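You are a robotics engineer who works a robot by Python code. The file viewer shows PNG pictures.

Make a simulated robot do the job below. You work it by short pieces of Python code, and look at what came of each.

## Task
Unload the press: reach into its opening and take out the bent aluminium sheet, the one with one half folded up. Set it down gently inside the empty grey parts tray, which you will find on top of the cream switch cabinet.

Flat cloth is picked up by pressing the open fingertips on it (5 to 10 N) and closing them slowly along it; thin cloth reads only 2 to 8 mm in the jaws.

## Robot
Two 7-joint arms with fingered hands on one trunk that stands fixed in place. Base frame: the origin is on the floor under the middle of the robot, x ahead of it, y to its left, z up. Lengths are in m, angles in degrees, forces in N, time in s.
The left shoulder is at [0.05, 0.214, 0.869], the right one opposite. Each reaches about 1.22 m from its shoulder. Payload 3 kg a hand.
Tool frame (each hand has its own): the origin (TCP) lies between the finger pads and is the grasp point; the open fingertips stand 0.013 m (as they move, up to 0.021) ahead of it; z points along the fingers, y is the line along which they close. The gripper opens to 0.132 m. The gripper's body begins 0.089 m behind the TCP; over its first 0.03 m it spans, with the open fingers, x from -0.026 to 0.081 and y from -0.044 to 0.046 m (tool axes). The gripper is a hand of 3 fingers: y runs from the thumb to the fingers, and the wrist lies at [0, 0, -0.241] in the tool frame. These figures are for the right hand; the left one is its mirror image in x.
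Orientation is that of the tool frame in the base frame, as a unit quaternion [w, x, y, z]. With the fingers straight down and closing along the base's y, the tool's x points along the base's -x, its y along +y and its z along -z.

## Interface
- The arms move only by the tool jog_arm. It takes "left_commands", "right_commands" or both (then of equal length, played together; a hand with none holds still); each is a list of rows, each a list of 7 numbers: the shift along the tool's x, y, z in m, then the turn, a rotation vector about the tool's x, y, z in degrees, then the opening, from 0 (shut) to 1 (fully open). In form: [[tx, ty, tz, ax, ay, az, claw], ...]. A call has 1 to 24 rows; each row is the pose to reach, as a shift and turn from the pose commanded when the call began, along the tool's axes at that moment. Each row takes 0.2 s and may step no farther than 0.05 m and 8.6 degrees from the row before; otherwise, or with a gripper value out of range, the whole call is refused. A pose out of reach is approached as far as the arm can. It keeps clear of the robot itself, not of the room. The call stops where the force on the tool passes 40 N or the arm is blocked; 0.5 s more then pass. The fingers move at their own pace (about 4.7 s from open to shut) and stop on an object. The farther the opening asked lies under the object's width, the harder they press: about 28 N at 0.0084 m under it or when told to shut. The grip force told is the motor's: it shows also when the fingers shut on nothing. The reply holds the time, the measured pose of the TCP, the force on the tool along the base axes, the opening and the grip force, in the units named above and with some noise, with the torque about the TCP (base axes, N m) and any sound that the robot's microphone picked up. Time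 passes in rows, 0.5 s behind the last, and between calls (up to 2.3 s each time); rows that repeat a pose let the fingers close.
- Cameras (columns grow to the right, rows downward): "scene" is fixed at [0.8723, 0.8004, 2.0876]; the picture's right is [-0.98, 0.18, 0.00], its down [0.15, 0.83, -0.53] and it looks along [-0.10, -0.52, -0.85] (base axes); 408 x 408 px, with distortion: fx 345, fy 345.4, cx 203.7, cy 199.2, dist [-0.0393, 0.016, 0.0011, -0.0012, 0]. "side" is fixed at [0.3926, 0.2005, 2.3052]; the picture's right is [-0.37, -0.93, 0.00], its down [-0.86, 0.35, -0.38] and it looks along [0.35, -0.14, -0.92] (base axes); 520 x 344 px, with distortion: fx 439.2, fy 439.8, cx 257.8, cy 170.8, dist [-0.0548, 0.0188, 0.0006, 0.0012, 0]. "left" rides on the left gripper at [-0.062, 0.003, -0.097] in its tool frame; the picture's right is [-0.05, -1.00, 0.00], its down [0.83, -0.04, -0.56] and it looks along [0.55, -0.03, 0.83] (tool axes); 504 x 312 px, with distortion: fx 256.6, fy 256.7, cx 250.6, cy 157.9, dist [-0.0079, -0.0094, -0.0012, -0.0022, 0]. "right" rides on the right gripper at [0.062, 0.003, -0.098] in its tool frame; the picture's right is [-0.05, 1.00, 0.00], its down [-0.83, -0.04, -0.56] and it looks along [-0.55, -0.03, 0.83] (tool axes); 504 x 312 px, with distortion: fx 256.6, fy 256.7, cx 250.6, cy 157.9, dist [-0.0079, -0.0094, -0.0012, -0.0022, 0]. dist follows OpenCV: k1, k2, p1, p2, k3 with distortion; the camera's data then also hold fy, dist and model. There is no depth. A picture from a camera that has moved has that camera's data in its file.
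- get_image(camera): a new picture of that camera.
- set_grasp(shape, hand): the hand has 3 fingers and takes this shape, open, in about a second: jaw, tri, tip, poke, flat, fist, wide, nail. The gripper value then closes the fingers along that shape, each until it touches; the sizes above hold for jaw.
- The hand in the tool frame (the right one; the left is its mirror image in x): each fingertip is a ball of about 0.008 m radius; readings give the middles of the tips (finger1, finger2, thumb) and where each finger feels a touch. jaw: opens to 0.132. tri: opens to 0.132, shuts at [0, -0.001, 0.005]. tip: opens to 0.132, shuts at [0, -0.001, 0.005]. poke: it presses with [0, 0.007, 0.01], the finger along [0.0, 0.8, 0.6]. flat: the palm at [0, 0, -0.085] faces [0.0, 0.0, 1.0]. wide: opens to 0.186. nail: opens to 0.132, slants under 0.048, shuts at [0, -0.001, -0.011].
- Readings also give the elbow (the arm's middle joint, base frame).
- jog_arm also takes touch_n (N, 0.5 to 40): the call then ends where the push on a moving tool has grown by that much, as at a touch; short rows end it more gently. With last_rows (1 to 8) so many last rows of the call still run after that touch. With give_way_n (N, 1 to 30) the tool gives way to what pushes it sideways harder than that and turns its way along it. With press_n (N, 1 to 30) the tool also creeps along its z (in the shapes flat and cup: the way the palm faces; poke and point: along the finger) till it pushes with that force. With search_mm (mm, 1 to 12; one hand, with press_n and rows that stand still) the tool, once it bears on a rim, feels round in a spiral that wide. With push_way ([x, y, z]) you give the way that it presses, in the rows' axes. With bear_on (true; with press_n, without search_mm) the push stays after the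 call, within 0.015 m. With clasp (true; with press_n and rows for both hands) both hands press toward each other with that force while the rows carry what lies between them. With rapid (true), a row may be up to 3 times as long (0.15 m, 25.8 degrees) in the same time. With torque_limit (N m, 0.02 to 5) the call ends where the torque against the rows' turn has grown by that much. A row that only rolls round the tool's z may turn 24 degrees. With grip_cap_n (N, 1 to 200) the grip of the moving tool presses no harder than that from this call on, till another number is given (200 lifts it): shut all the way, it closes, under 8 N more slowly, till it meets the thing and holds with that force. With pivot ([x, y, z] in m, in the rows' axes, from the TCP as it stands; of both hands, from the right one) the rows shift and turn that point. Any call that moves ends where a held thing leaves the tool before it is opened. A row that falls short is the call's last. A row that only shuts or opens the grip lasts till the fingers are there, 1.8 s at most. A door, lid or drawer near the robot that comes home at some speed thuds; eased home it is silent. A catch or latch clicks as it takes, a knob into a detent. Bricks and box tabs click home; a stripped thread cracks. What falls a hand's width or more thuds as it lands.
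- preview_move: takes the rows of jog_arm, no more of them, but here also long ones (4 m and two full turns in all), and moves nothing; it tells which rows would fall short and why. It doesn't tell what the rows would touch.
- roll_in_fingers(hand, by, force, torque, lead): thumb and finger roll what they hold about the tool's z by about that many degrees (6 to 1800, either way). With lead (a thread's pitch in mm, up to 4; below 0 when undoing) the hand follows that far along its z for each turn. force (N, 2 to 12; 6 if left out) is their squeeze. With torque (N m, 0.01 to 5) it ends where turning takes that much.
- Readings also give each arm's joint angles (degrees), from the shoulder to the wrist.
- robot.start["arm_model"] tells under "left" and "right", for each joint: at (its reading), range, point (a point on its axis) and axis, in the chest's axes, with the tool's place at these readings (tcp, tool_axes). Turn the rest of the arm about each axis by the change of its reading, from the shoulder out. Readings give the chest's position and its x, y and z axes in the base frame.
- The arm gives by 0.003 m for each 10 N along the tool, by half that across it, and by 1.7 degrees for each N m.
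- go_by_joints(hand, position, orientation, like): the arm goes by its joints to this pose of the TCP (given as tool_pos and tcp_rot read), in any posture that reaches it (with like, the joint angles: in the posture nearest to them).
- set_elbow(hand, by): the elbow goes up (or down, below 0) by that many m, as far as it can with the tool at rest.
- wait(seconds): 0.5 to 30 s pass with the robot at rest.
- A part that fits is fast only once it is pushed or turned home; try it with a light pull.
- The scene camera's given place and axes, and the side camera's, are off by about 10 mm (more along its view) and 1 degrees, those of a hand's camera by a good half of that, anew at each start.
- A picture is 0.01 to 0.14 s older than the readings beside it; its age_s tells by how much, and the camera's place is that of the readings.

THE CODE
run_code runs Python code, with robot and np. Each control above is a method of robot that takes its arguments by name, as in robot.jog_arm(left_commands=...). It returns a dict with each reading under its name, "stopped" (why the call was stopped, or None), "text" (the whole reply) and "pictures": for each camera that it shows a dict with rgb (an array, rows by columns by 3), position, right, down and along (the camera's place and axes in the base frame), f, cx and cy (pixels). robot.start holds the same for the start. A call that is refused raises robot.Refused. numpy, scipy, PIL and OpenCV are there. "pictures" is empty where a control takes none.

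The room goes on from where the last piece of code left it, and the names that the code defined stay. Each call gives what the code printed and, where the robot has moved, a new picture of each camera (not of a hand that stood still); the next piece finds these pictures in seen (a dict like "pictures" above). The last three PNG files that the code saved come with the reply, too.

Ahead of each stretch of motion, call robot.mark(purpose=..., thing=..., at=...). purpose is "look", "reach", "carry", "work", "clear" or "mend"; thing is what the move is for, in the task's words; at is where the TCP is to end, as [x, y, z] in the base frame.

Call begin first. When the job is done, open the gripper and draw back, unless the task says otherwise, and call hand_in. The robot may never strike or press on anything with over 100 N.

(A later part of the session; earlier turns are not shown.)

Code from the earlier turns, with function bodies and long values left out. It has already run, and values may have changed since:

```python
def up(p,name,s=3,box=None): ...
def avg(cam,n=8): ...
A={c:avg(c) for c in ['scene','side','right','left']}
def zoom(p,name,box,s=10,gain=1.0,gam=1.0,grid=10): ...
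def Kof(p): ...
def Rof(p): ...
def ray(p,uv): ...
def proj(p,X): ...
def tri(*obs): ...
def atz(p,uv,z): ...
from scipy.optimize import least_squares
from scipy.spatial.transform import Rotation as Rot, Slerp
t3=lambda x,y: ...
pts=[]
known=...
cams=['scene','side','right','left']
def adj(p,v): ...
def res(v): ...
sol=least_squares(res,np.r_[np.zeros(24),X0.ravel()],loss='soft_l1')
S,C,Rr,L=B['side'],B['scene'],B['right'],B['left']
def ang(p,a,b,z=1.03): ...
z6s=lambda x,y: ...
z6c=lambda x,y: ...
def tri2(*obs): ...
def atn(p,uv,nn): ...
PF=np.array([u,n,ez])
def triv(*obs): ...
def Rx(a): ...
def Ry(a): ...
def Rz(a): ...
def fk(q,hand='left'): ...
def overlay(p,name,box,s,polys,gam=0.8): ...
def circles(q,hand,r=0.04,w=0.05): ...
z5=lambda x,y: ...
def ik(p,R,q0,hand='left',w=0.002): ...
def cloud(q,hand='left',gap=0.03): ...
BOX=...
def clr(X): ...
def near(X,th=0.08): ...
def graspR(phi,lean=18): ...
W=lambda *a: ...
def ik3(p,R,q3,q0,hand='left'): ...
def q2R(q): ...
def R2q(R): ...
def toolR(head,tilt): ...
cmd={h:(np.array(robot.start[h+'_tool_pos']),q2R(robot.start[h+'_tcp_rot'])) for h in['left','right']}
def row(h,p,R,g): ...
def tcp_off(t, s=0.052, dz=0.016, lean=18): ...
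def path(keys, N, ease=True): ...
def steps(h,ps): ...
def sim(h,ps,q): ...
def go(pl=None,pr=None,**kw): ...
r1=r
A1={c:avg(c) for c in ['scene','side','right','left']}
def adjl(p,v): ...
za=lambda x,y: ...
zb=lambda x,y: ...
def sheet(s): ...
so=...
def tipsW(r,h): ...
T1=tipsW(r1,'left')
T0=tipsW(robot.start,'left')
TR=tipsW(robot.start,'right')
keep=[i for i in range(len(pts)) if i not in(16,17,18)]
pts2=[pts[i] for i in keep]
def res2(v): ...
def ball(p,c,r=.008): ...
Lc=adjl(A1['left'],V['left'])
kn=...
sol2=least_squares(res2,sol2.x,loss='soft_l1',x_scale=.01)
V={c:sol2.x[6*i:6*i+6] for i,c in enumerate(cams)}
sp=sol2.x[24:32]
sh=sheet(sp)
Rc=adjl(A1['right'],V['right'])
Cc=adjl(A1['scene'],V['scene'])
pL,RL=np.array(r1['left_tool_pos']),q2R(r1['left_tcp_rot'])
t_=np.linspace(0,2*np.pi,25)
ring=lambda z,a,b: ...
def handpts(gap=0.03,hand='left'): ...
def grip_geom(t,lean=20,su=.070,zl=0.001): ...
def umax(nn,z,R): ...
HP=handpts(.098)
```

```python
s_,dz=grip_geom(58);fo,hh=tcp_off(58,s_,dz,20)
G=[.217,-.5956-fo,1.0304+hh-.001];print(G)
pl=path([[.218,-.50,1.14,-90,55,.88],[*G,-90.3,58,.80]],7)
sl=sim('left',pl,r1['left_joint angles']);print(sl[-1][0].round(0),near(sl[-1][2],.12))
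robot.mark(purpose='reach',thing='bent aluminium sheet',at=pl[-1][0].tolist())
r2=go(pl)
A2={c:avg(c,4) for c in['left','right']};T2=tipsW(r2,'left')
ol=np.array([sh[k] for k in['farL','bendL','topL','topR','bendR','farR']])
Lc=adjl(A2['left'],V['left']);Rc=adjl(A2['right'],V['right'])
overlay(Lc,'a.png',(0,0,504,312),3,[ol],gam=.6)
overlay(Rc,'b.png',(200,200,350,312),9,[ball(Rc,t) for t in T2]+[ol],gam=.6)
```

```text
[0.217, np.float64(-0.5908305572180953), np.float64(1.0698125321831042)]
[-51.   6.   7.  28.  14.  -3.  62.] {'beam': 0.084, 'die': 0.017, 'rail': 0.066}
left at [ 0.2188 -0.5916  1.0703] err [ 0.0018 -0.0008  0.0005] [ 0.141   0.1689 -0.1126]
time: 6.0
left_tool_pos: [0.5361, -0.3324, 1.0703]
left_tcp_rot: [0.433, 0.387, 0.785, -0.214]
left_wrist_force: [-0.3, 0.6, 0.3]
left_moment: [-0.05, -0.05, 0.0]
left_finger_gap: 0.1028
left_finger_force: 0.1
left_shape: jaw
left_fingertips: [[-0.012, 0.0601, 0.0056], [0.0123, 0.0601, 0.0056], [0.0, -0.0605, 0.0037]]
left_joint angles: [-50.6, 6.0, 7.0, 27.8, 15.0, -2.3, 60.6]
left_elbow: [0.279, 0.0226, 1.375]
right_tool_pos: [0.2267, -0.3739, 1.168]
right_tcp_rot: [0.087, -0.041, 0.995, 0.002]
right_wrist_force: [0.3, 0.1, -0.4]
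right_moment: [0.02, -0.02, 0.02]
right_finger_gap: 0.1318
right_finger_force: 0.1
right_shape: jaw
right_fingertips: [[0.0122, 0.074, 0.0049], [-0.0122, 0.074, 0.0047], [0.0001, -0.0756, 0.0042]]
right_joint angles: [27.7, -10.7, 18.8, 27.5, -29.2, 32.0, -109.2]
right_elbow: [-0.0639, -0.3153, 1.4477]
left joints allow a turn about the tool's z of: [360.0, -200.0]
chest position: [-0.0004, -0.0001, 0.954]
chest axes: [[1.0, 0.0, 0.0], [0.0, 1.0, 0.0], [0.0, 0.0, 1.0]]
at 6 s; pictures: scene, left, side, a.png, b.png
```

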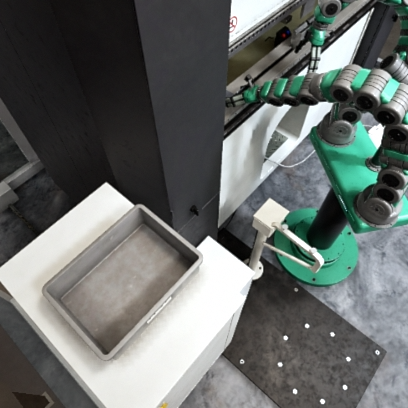

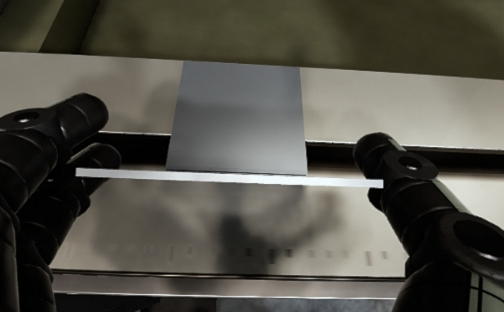

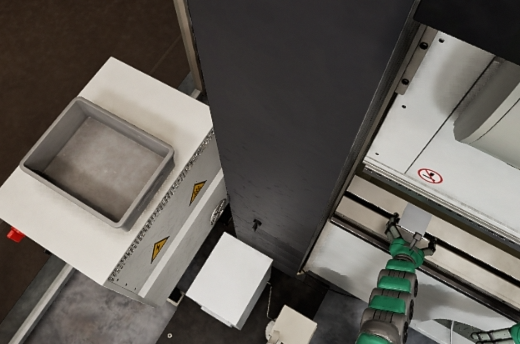

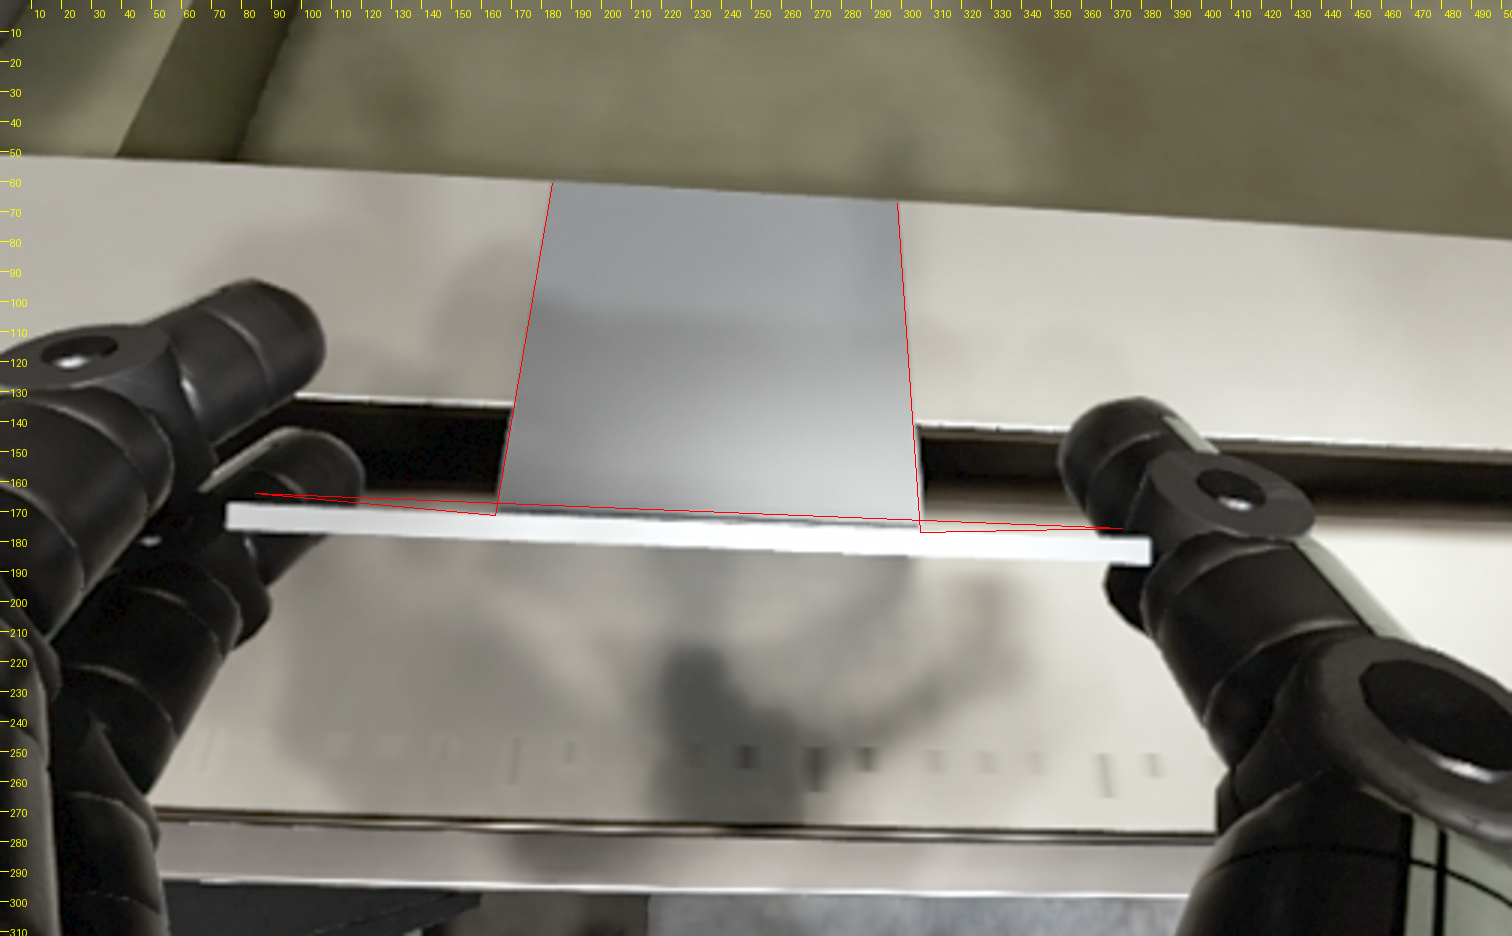

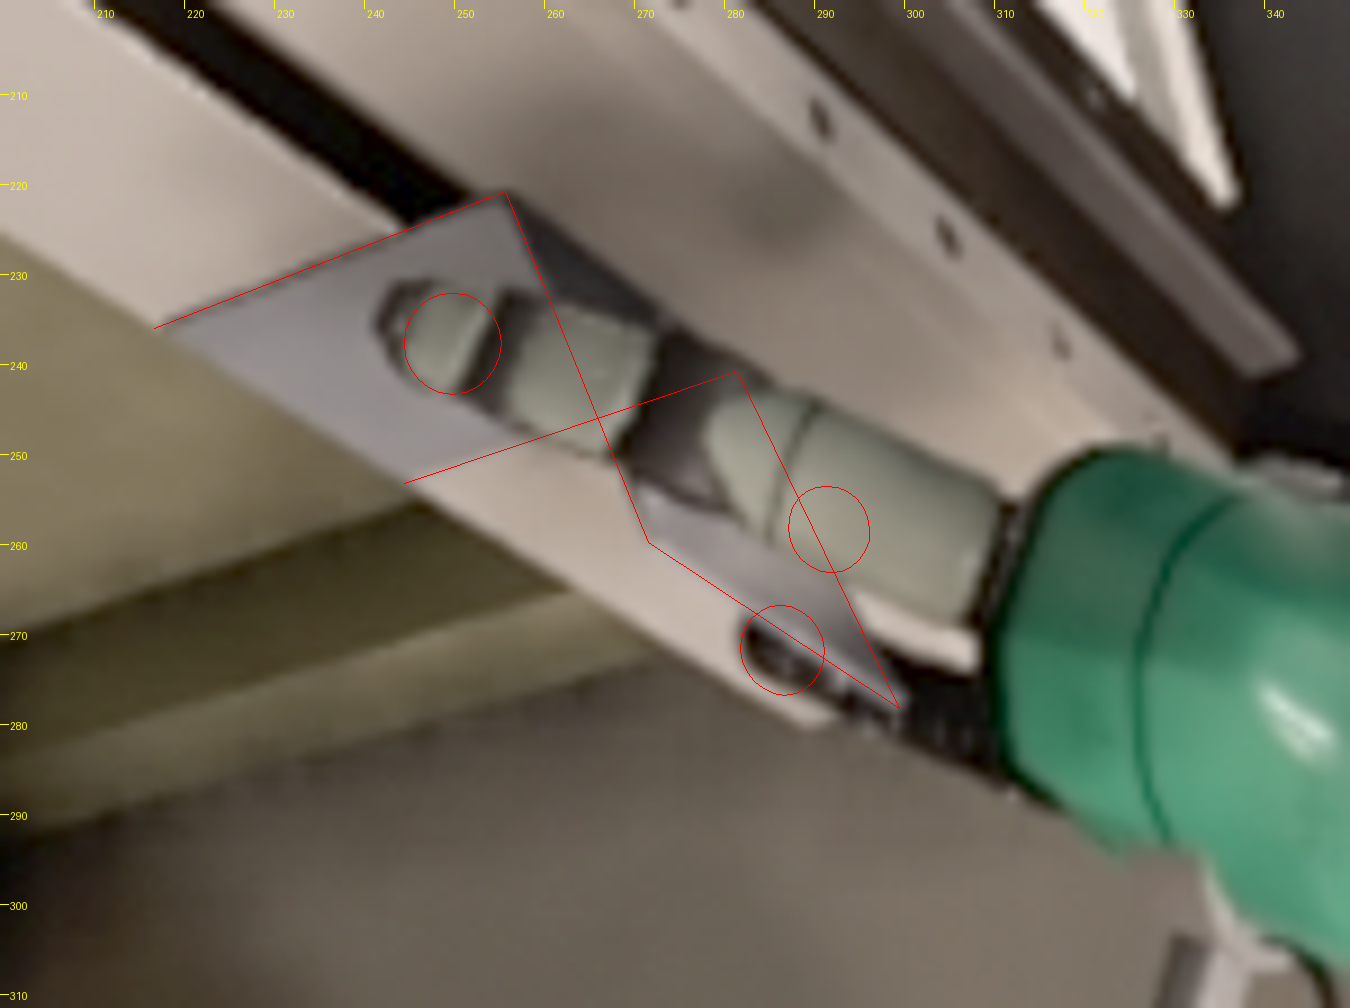

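```python
p,R=cmd['left']
r3=go([(p,R,.5)],grip_cap_n=15)
A3={c:avg(c,4) for c in['left','right']};T3=tipsW(r3,'left')
Lc=adjl(A3['left'],V['left']);Rc=adjl(A3['right'],V['right'])
overlay(Lc,'a.png',(0,0,504,312),3,[ol],gam=.6)
overlay(Rc,'b.png',(200,200,350,312),9,[ball(Rc,t) for t in T3]+[ol],gam=.6)
```

```text
left at [ 0.2188 -0.5915  1.0703] err [ 0.0018 -0.0006  0.0005] [0.1612 0.109  0.096 ]
time: 7.5
left_tool_pos: [0.536, -0.3323, 1.0703]
left_tcp_rot: [0.434, 0.386, 0.786, -0.213]
left_wrist_force: [-0.8, -0.1, 0.7]
left_mean force: [0.27, 0.03, 0.24]
left_moment: [0.01, -0.01, 0.01]
left_finger_gap: 0.0507
left_finger_force: 5.6
left_shape: jaw
left_fingertips: [[-0.0115, 0.0273, 0.0037], [0.0121, 0.0303, 0.0035], [0.0007, -0.0352, 0.0031]]
left_touch: [-, [0.0068, 0.0406, -0.0525], [0.002, -0.0336, -0.0187]]
left_joint angles: [-50.5, 5.9, 6.9, 27.8, 15.0, -2.3, 60.6]
left_elbow: [0.279, 0.0226, 1.375]
right_tool_pos: [0.2267, -0.3739, 1.168]
right_tcp_rot: [0.087, -0.041, 0.995, 0.002]
right_wrist_force: [0.3, 0.3, 0.7]
right_mean force: [0.02, -0.08, -0.17]
right_moment: [0.01, 0.01, -0.01]
right_finger_gap: 0.1318
right_finger_force: 0.0
right_shape: jaw
right_fingertips: [[0.0122, 0.074, 0.0049], [-0.0122, 0.074, 0.0047], [0.0001, -0.0756, 0.0042]]
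right_joint angles: [27.7, -10.7, 18.8, 27.5, -29.2, 32.0, -109.2]
right_elbow: [-0.0639, -0.3153, 1.4477]
left joints allow a turn about the tool's z of: [360.0, -200.0]
chest position: [-0.0004, -0.0001, 0.954]
chest axes: [[1.0, 0.0, 0.0], [0.0, 1.0, 0.0], [0.0, 0.0, 1.0]]
at 7 s; pictures: scene, left, side, a.png, b.png
```

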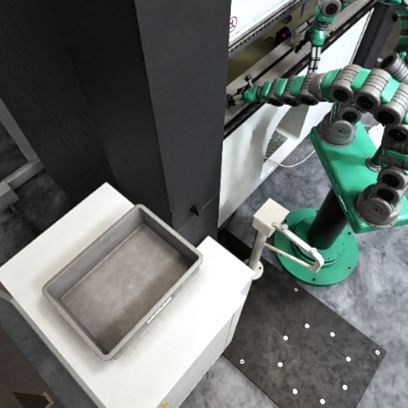

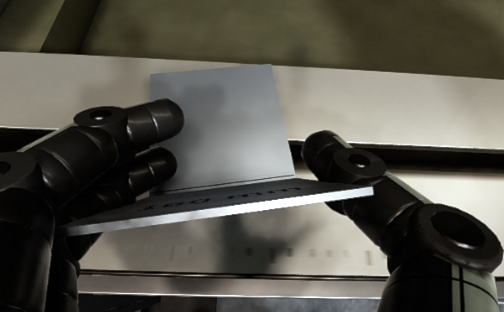

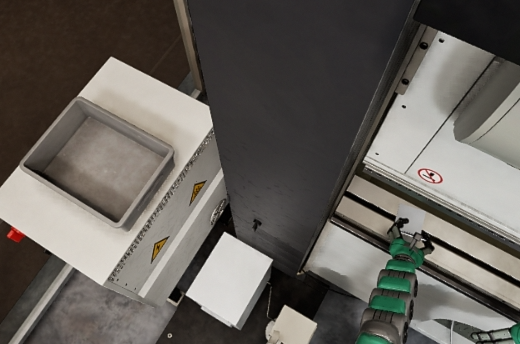

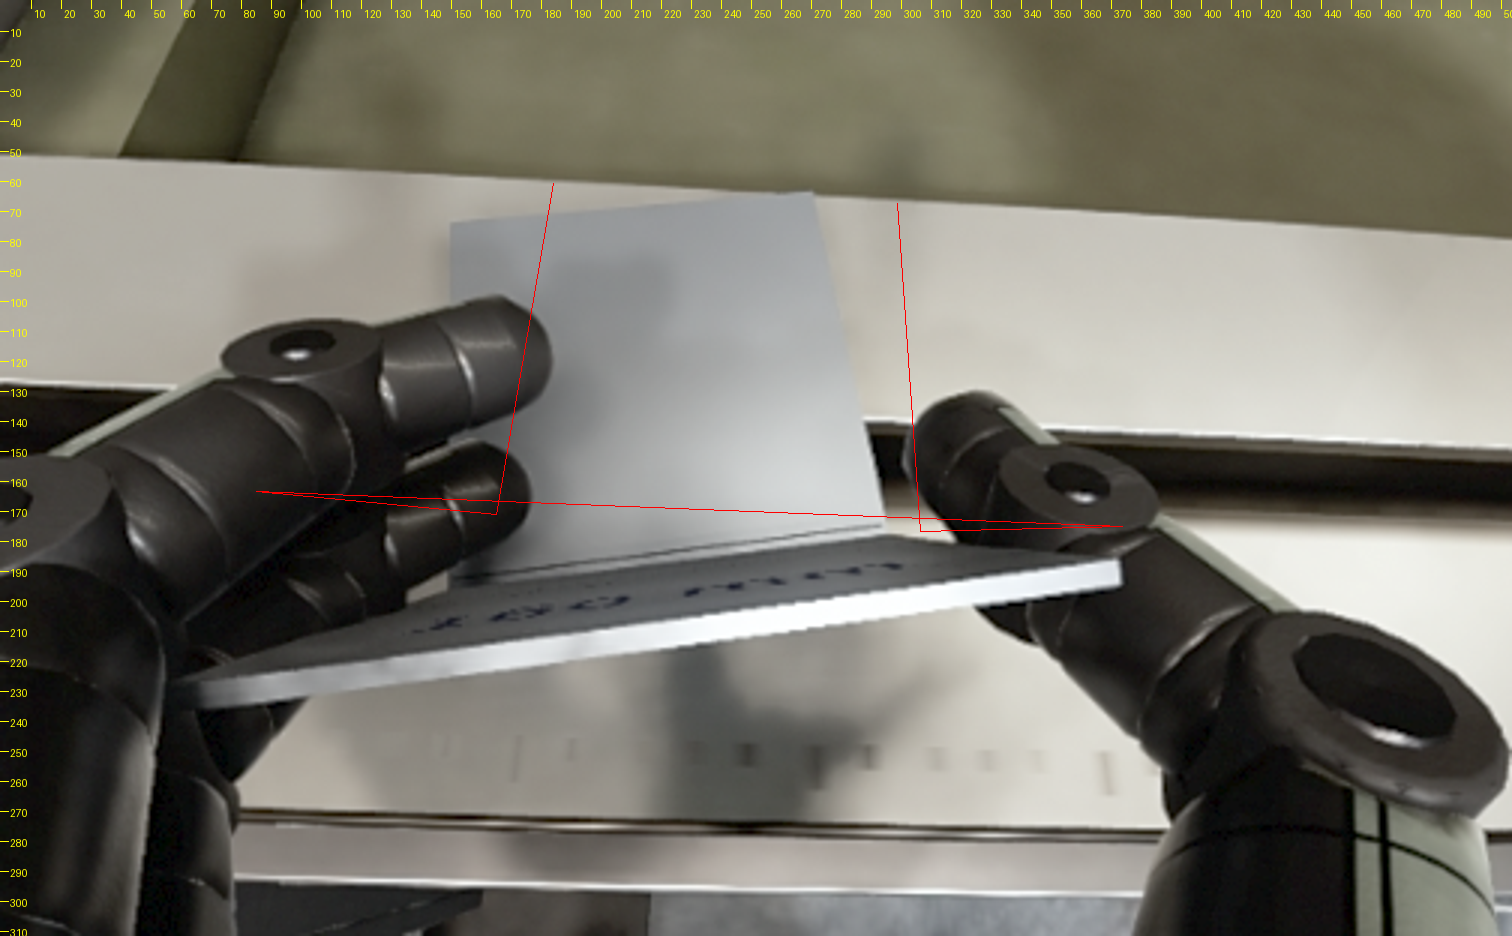

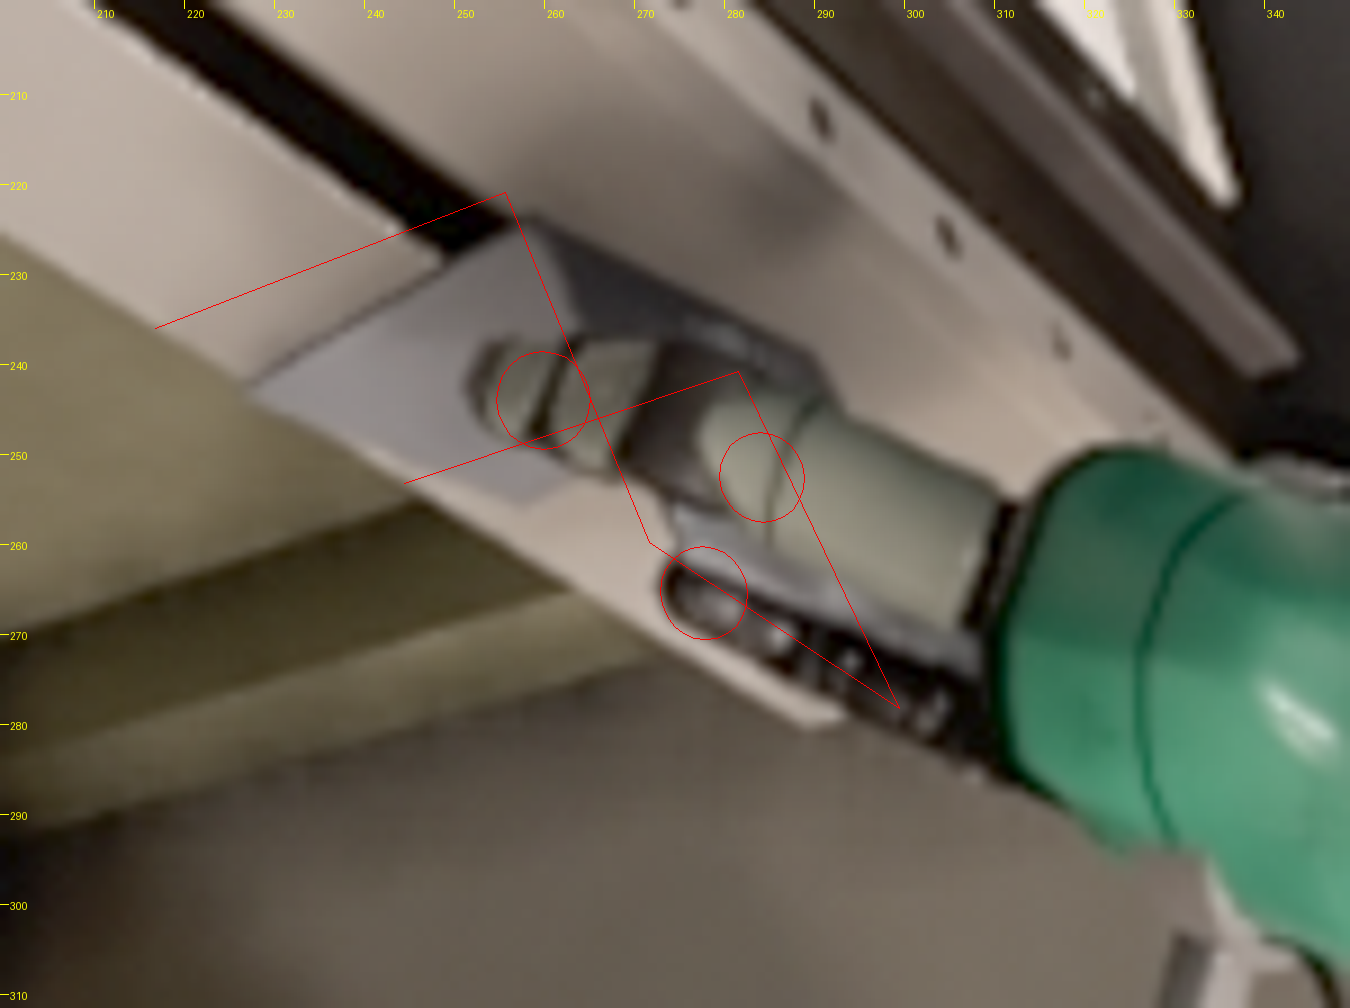

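```python
g=robot.get_image(camera='left');print(g['text'])
so+=[('left',A2,'topL',t3(226,516)),('left',A2,'topR',t3(1151,551)),('left',A2,'farL',t3(552,181)),('left',A2,'farR',t3(898,201)),('left',A2,'bendL',t3(494,510)),('left',A2,'bendR',t3(924,527))]
def res3(v):
    r=[];sh=sheet(v[6:]);VV=dict(V);VV['left']=v[:6]
    r+=list((v[:3]-V['left'][:3])/.001)+list((v[3:6]-V['left'][3:])/np.radians(.25))
    for c,D,k,uv in so: r+=list((proj(adjl(D[c],VV[c]),sh[k])[0]-uv)/(1 if c=='left' else 1.5))
    return np.array(r)
s3=least_squares(res3,np.r_[V['left'],sp],loss='soft_l1',x_scale=.01);sp3=s3.x[6:];print(s3.x[:6]-V['left'],sp3,np.degrees(sp3[6:]),s3.fun[6:].round(1))
VL=s3.x[:6];sh=sheet(sp3);cen=np.mean(list(sh.values()),0)
def fitpose(obs,x0=np.zeros(6)):
    mv=lambda v,X:Rot.from_rotvec(v[3:]).apply(X-cen)+cen+v[:3]
    s=least_squares(lambda v:np.concatenate([proj(p,mv(v,sh[k]))[0]-uv for p,k,uv in obs]),x0,x_scale=.01,loss='soft_l1')
    print('res',s.fun.round(1));return s.x,{k:mv(s.x,X) for k,X in sh.items()}
Lc=adjl(A3['left'],VL)
v,sh3=fitpose([(Lc,'farL',t3(450,223)),(Lc,'farR',t3(812,191)),(Lc,'bendR',t3(886,535)),(Lc,'bendL',t3(448,592)),(Lc,'topR',t3(1121,571)),(Lc,'topL',t3(165,698))])
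print(PF@v[:3],np.degrees(PF@v[3:]))
p3,R3=np.array(r3['left_tool_pos']),q2R(r3['left_tcp_rot'])
for k,X in sh3.items(): print(k,PF@X,R3.T@(X-p3))
zoom(avg('side'),'c.png',(370,190,450,270),12,gam=.7)
zoom(avg('scene'),'b.png',(215,65,285,125),14,gam=.6)
```

```text
taken
[ 0.0001 -0.      0.0018  0.0004  0.001   0.0003] [ 0.2163  0.0814 -0.5963  1.0307  0.0826  0.0793  0.3779 -0.0051] [21.6499 -0.2951] [-0.8  0.3  1.3  0.6  0.  -1.1  0.3 -1.4 -0.2 -0.1  0.3  0.  -0.6  0.2 -0.5  0.4 -0.1  0.   0.8  1.1  1.2  0.5  0.7  0.  -0.3  0.1 -0.2 -0.1  1.9
  1.2 -0.2  0.5 -0.3 -0.2  0.1  0.2  1.1  0.1  0.2 -0.3 -0.2 -0.3 -0.2  0.2 -0.1  0.1  0.4  0.7 -0.6  0.5]
res [ 0.4  0.3 -0.5  2.  -0.6 -1.6  0.5 -2.8  0.3  0.1 -0.3  0.3]
[ 0.0098  0.0081 -0.0001] [-1.3484 -0.0229  9.5746]
farL [ 0.2767 -0.6639  1.032 ] [-0.0061  0.0582  0.0815]
bendL [ 0.2634 -0.5824  1.0301] [0.0389 0.0446 0.0136]
topL [ 0.2585 -0.5518  1.1031] [-0.0066  0.0396 -0.0511]
farR [ 0.1964 -0.6771  1.0322] [-0.0134 -0.0222  0.0928]
bendR [ 0.1831 -0.5956  1.0302] [ 0.0317 -0.0358  0.0249]
topR [ 0.1782 -0.565   1.1032] [-0.0138 -0.0407 -0.0399]
at 7 s; pictures: c.png, b.png
```

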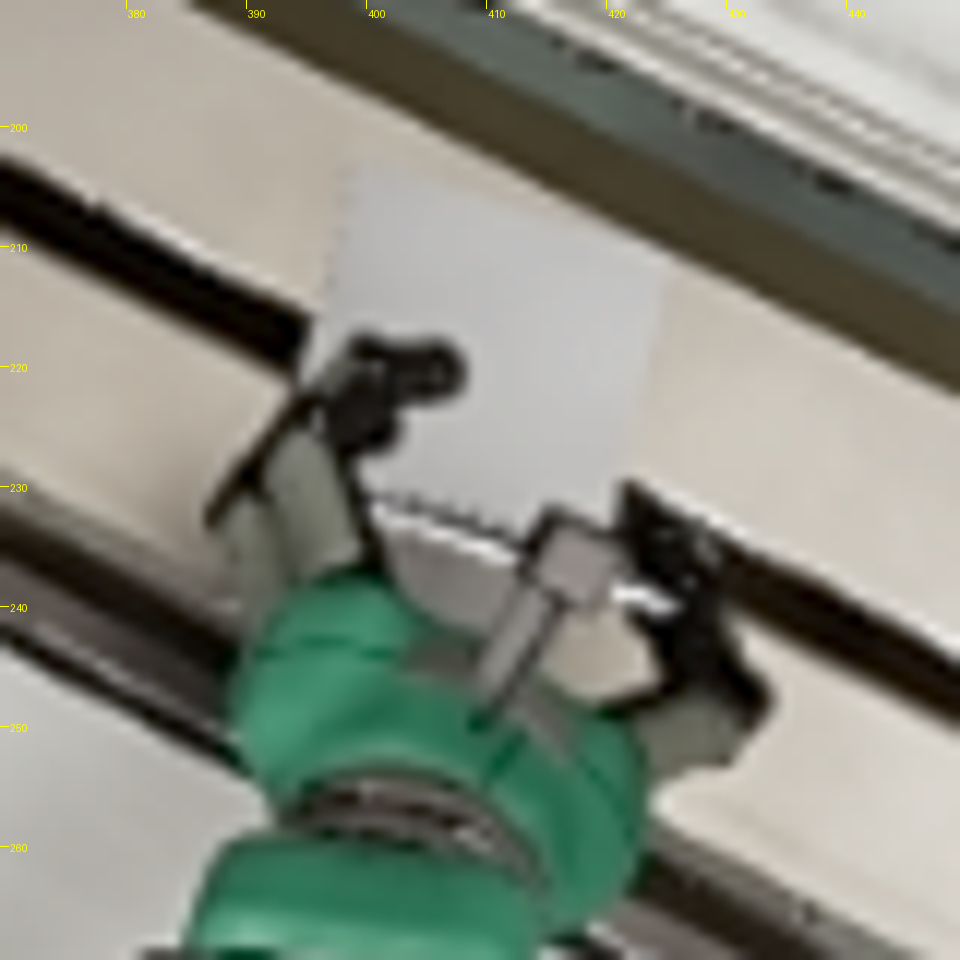

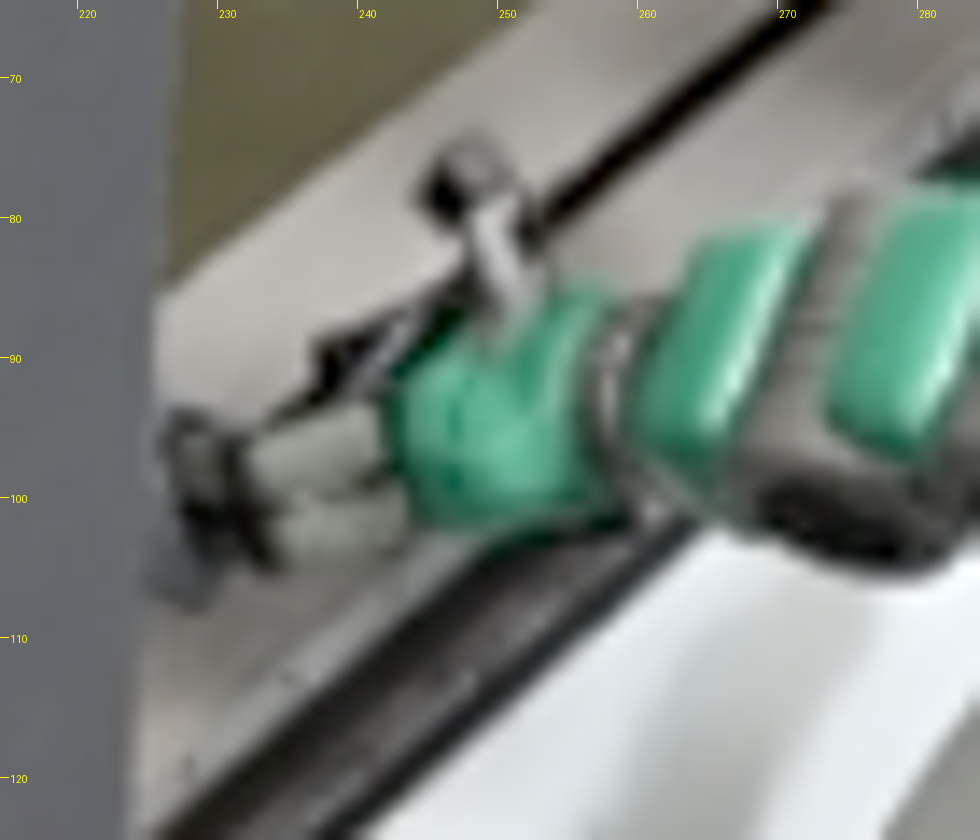

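```python
robot.mark(purpose='carry',thing='bent aluminium sheet',at=W(1.07,-.28,1.153).tolist())
K1=[G[0],G[1]+.006,G[2]+.02,-90.3,58,.5]
r4=go(path([[*G,-90.3,58,.5],K1],4))
A4={c:avg(c,4) for c in['left','right']}
zoom(A4['left'],'a.png',(0,0,504,312),3,gam=.6)
zoom(A4['right'],'b.png',(200,200,350,312),9,gam=.6)
```

```text
left at [ 0.2179 -0.585   1.0905] err [ 0.0009 -0.0002  0.0007] [ 0.051   0.2132 -0.1624]
time: 8.7
left_tool_pos: [0.5313, -0.3278, 1.0905]
left_tcp_rot: [0.433, 0.387, 0.785, -0.215]
left_wrist_force: [0.3, 0.3, 0.3]
left_moment: [-0.03, -0.01, 0.0]
left_finger_gap: 0.0483
left_finger_force: 0.8
left_shape: jaw
left_fingertips: [[-0.0117, 0.0255, 0.0053], [0.0119, 0.0275, 0.0046], [0.0001, -0.0373, 0.0039]]
left_touch: [-, [0.0098, 0.0405, -0.0493], [0.0009, -0.0349, -0.0183]]
left_joint angles: [-50.0, 5.3, 5.9, 27.6, 16.2, -1.4, 61.3]
left_elbow: [0.2671, 0.0279, 1.3853]
right_tool_pos: [0.2267, -0.3739, 1.168]
right_tcp_rot: [0.086, -0.041, 0.995, 0.002]
right_wrist_force: [0.0, 0.0, -0.8]
right_moment: [-0.01, -0.01, 0.02]
right_finger_gap: 0.1318
right_finger_force: 0.0
right_shape: jaw
right_fingertips: [[0.0122, 0.074, 0.0049], [-0.0122, 0.074, 0.0047], [0.0001, -0.0756, 0.0042]]
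right_joint angles: [27.7, -10.7, 18.8, 27.5, -29.2, 32.0, -109.2]
right_elbow: [-0.0639, -0.3153, 1.4477]
left joints allow a turn about the tool's z of: [360.0, -200.0]
chest position: [-0.0004, -0.0001, 0.954]
chest axes: [[1.0, 0.0, 0.0], [0.0, 1.0, 0.0], [0.0, 0.0, 1.0]]
at 9 s; pictures: scene, left, side, a.png, b.png
```

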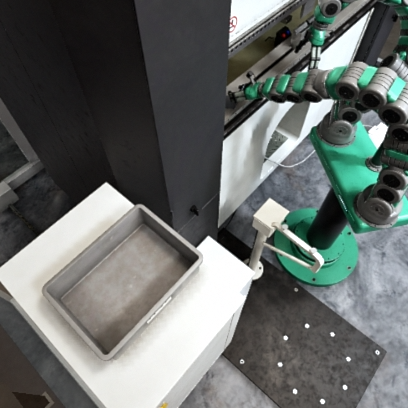

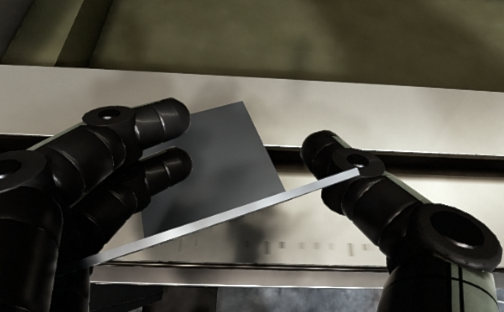

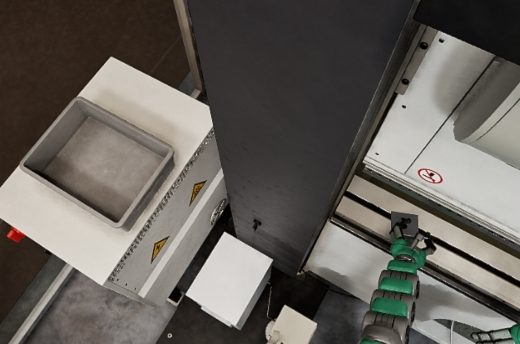

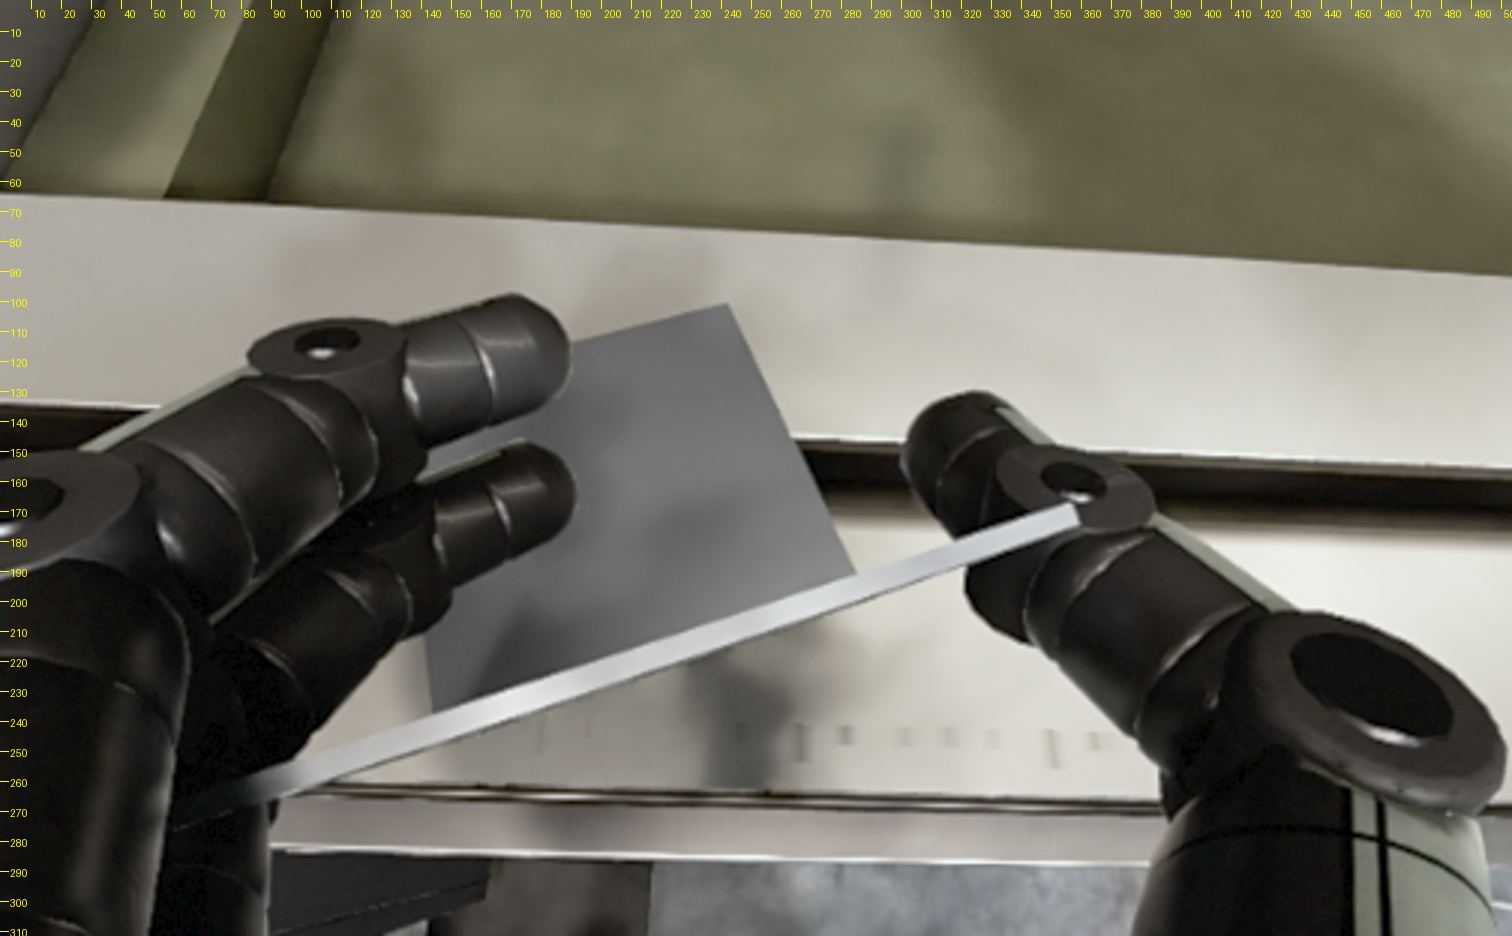

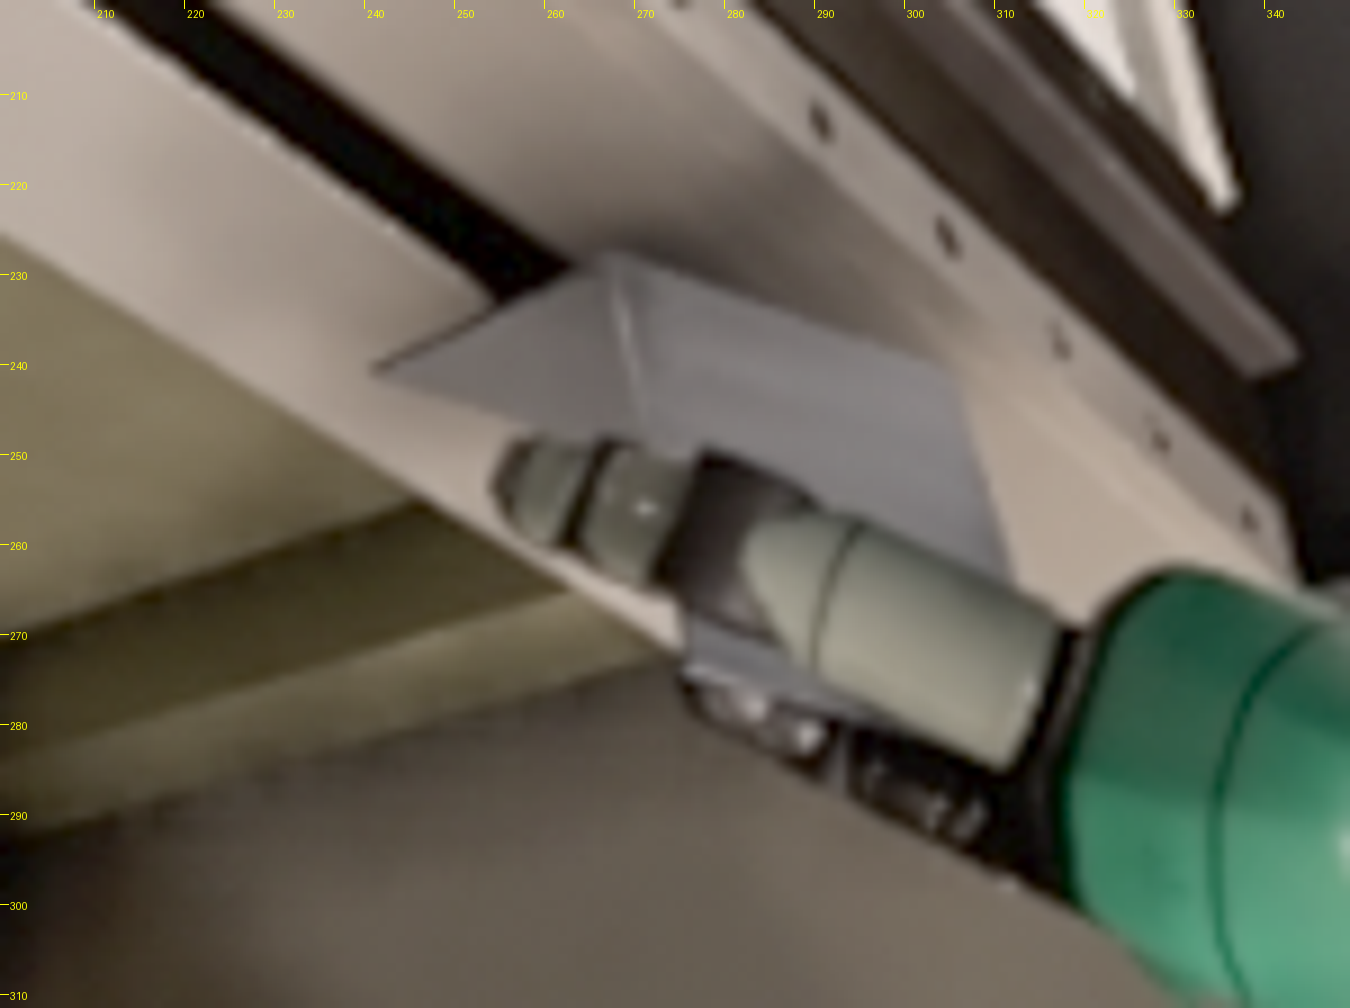

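```python
Lc=adjl(A4['left'],VL);Rc=adjl(A4['right'],V['right']);zc=lambda x,y:(200+x/9-.5,200+y/9-.5)
v,sh4=fitpose([(Lc,'farR',t3(727,303)),(Lc,'topR',t3(1077,513)),(Lc,'topL',t3(170,812)),(Rc,'farR',zc(371,372)),(Rc,'bendR',zc(612,252)),(Rc,'bendL',zc(955,372)),(Rc,'topR',zc(686,670))],v)
print(PF@v[:3],np.degrees(PF@v[3:]))
p4,R4=np.array(r4['left_tool_pos']),q2R(r4['left_tcp_rot'])
for k,X in sh4.items(): print(k,PF@X,R4.T@(X-p4))
OL=lambda s:np.array([s[k] for k in['bendL','farL','farR','bendR','bendL','topL','topR','bendR']])
overlay(Lc,'a.png',(0,0,504,312),3,[OL(sh4)],gam=.6)
Sc=adjl(avg('side'),V['side'])
overlay(Sc,'b.png',(370,190,450,270),12,[OL(sh4)],gam=.7)
L2=adjl(A2['left'],VL)
for nm,uv in [('rear',(320,67.5)),('groove rear',(320,142)),('groove front',(330,172)),('front top',(250,274)),('front',(250,296))]: print(nm,PF@atz(L2,uv,1.029))
L1=adjl(A1['left'],VL)
print(tri2((L2,(250,274)),(L1,(250,161.5))),tri2((L2,(320,142)),(L1,(320,87))),tri2((L2,(320,67.5)),(L1,(320,41.5))))
for yaw in [10,20,30,40]:
  for phi in [-45,-55]:
    R=Rz(np.radians(yaw))@graspR(phi,21)@Rz(np.pi)
    q,e=ik3(W(.235,-.56,1.09),R,3,[-40,15,0,10,-phi,30,0])
    print(yaw,phi,q.round(0),round(e,4),near(cloud(q,gap=.05),.1))
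HP=handpts(.03)
for phi in [-40,-45,-50,-55]:
    R0=graspR(phi,21)@Rz(np.pi);best=[]
    for yaw in [-40,-50,-30,-20]:
        for nn in [-.28,-.30,-.32]:
            R=Rz(np.radians(180+yaw))@R0;um=umax(nn,1.172,R);c=clr(W(um,nn,1.172)+HP@R.T);best.append((min(c['rimU'],c['rimN']),yaw,nn,round(float(um),3)))
    print(phi,sorted(best)[::-1][:6])
```

```text
res [ 0.1  0.3 -0.1 -0.1  0.2  0.  -0.1  0.1 -0.1  0.7 -0.   1.5  1.   0.1]
[0.0165 0.0271 0.0097] [ 9.8324  1.0151 20.5798]
farL [ 0.292  -0.6287  1.0303] [0.0279 0.0747 0.0685]
bendL [ 0.2637 -0.5524  1.0443] [ 0.0565  0.0456 -0.0034]
topL [ 0.2571 -0.5375  1.122 ] [-0.0012  0.0388 -0.0573]
farR [ 0.2157 -0.6569  1.0293] [ 0.0135 -0.0015  0.0935]
bendR [ 0.1873 -0.5806  1.0433] [ 0.0422 -0.0305  0.0216]
topR [ 0.1808 -0.5657  1.121 ] [-0.0156 -0.0374 -0.0323]
rear [ 0.1592 -0.6808  1.029 ]
groove rear [ 0.1652 -0.6196  1.029 ]
groove front [ 0.1611 -0.5997  1.029 ]
front top [ 0.2077 -0.5437  1.029 ]
front [ 0.2075 -0.5339  1.029 ]
(array([-0.5436,  1.0129]), [0.0, 0.0]) (array([-0.6177,  1.0324]), [0.0, 0.0]) (array([-0.6804,  1.0294]), [0.0, 0.0])
10 -45 [-30.  13.   3.  15.  45.  27. -32.] 0.0 {'beam': 0.05, 'col': 0.007, 'die': 0.035, 'rail': 0.079}
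10 -55 [-27.  15.   3.  14.  53.  29. -37.] 0.0 {'beam': 0.055, 'col': -0.015, 'die': 0.035, 'rail': 0.08}
20 -45 [-30.  11.   3.  18.  46.  23. -29.] 0.0 {'beam': 0.069, 'col': 0.029, 'die': 0.034, 'rail': 0.079}
20 -55 [-27.  12.   3.  18.  55.  25. -38.] 0.0 {'beam': 0.078, 'col': 0.006, 'die': 0.034, 'rail': 0.08}
30 -45 [-32.   9.   3.  20.  47.  19. -25.] 0.0 {'beam': 0.071, 'col': 0.057, 'die': 0.033, 'rail': 0.079}
30 -55 [-28.  10.   3.  21.  59.  21. -38.] 0.0 {'beam': 0.083, 'col': 0.045, 'die': 0.033, 'rail': 0.08}
40 -45 [-34.   8.   3.  23.  48.  15. -20.] 0.0 {'beam': 0.072, 'col': 0.089, 'die': 0.032, 'rail': 0.079}
40 -55 [-30.   8.   3.  24.  65.  16. -38.] 0.0 {'beam': 0.085, 'col': 0.071, 'die': 0.032, 'rail': 0.08}
-40 [(0.004, -50, -0.28, 0.988), (0.002, -40, -0.28, 0.983), (-0.001, -50, -0.3, 0.977), (-0.003, -30, -0.28, 0.969), (-0.003, -40, -0.3, 0.971), (-0.004, -30, -0.3, 0.955)]
-45 [(0.012, -50, -0.28, 1.013), (0.01, -40, -0.28, 1.012), (0.006, -50, -0.3, 1.003), (0.003, -30, -0.28, 1.001), (0.002, -40, -0.3, 1.001), (0.001, -20, -0.28, 0.979)]
-50 [(0.022, -50, -0.28, 1.036), (0.021, -40, -0.28, 1.038), (0.016, -50, -0.3, 1.027), (0.015, -30, -0.28, 1.03), (0.014, -40, -0.3, 1.028), (0.01, -50, -0.32, 1.017)]
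-55 [(0.028, -50, -0.28, 1.056), (0.027, -40, -0.28, 1.062), (0.023, -50, -0.3, 1.048), (0.022, -30, -0.28, 1.057), (0.021, -40, -0.3, 1.052), (0.017, -50, -0.32, 1.039)]
at 9 s; pictures: a.png, b.png
```

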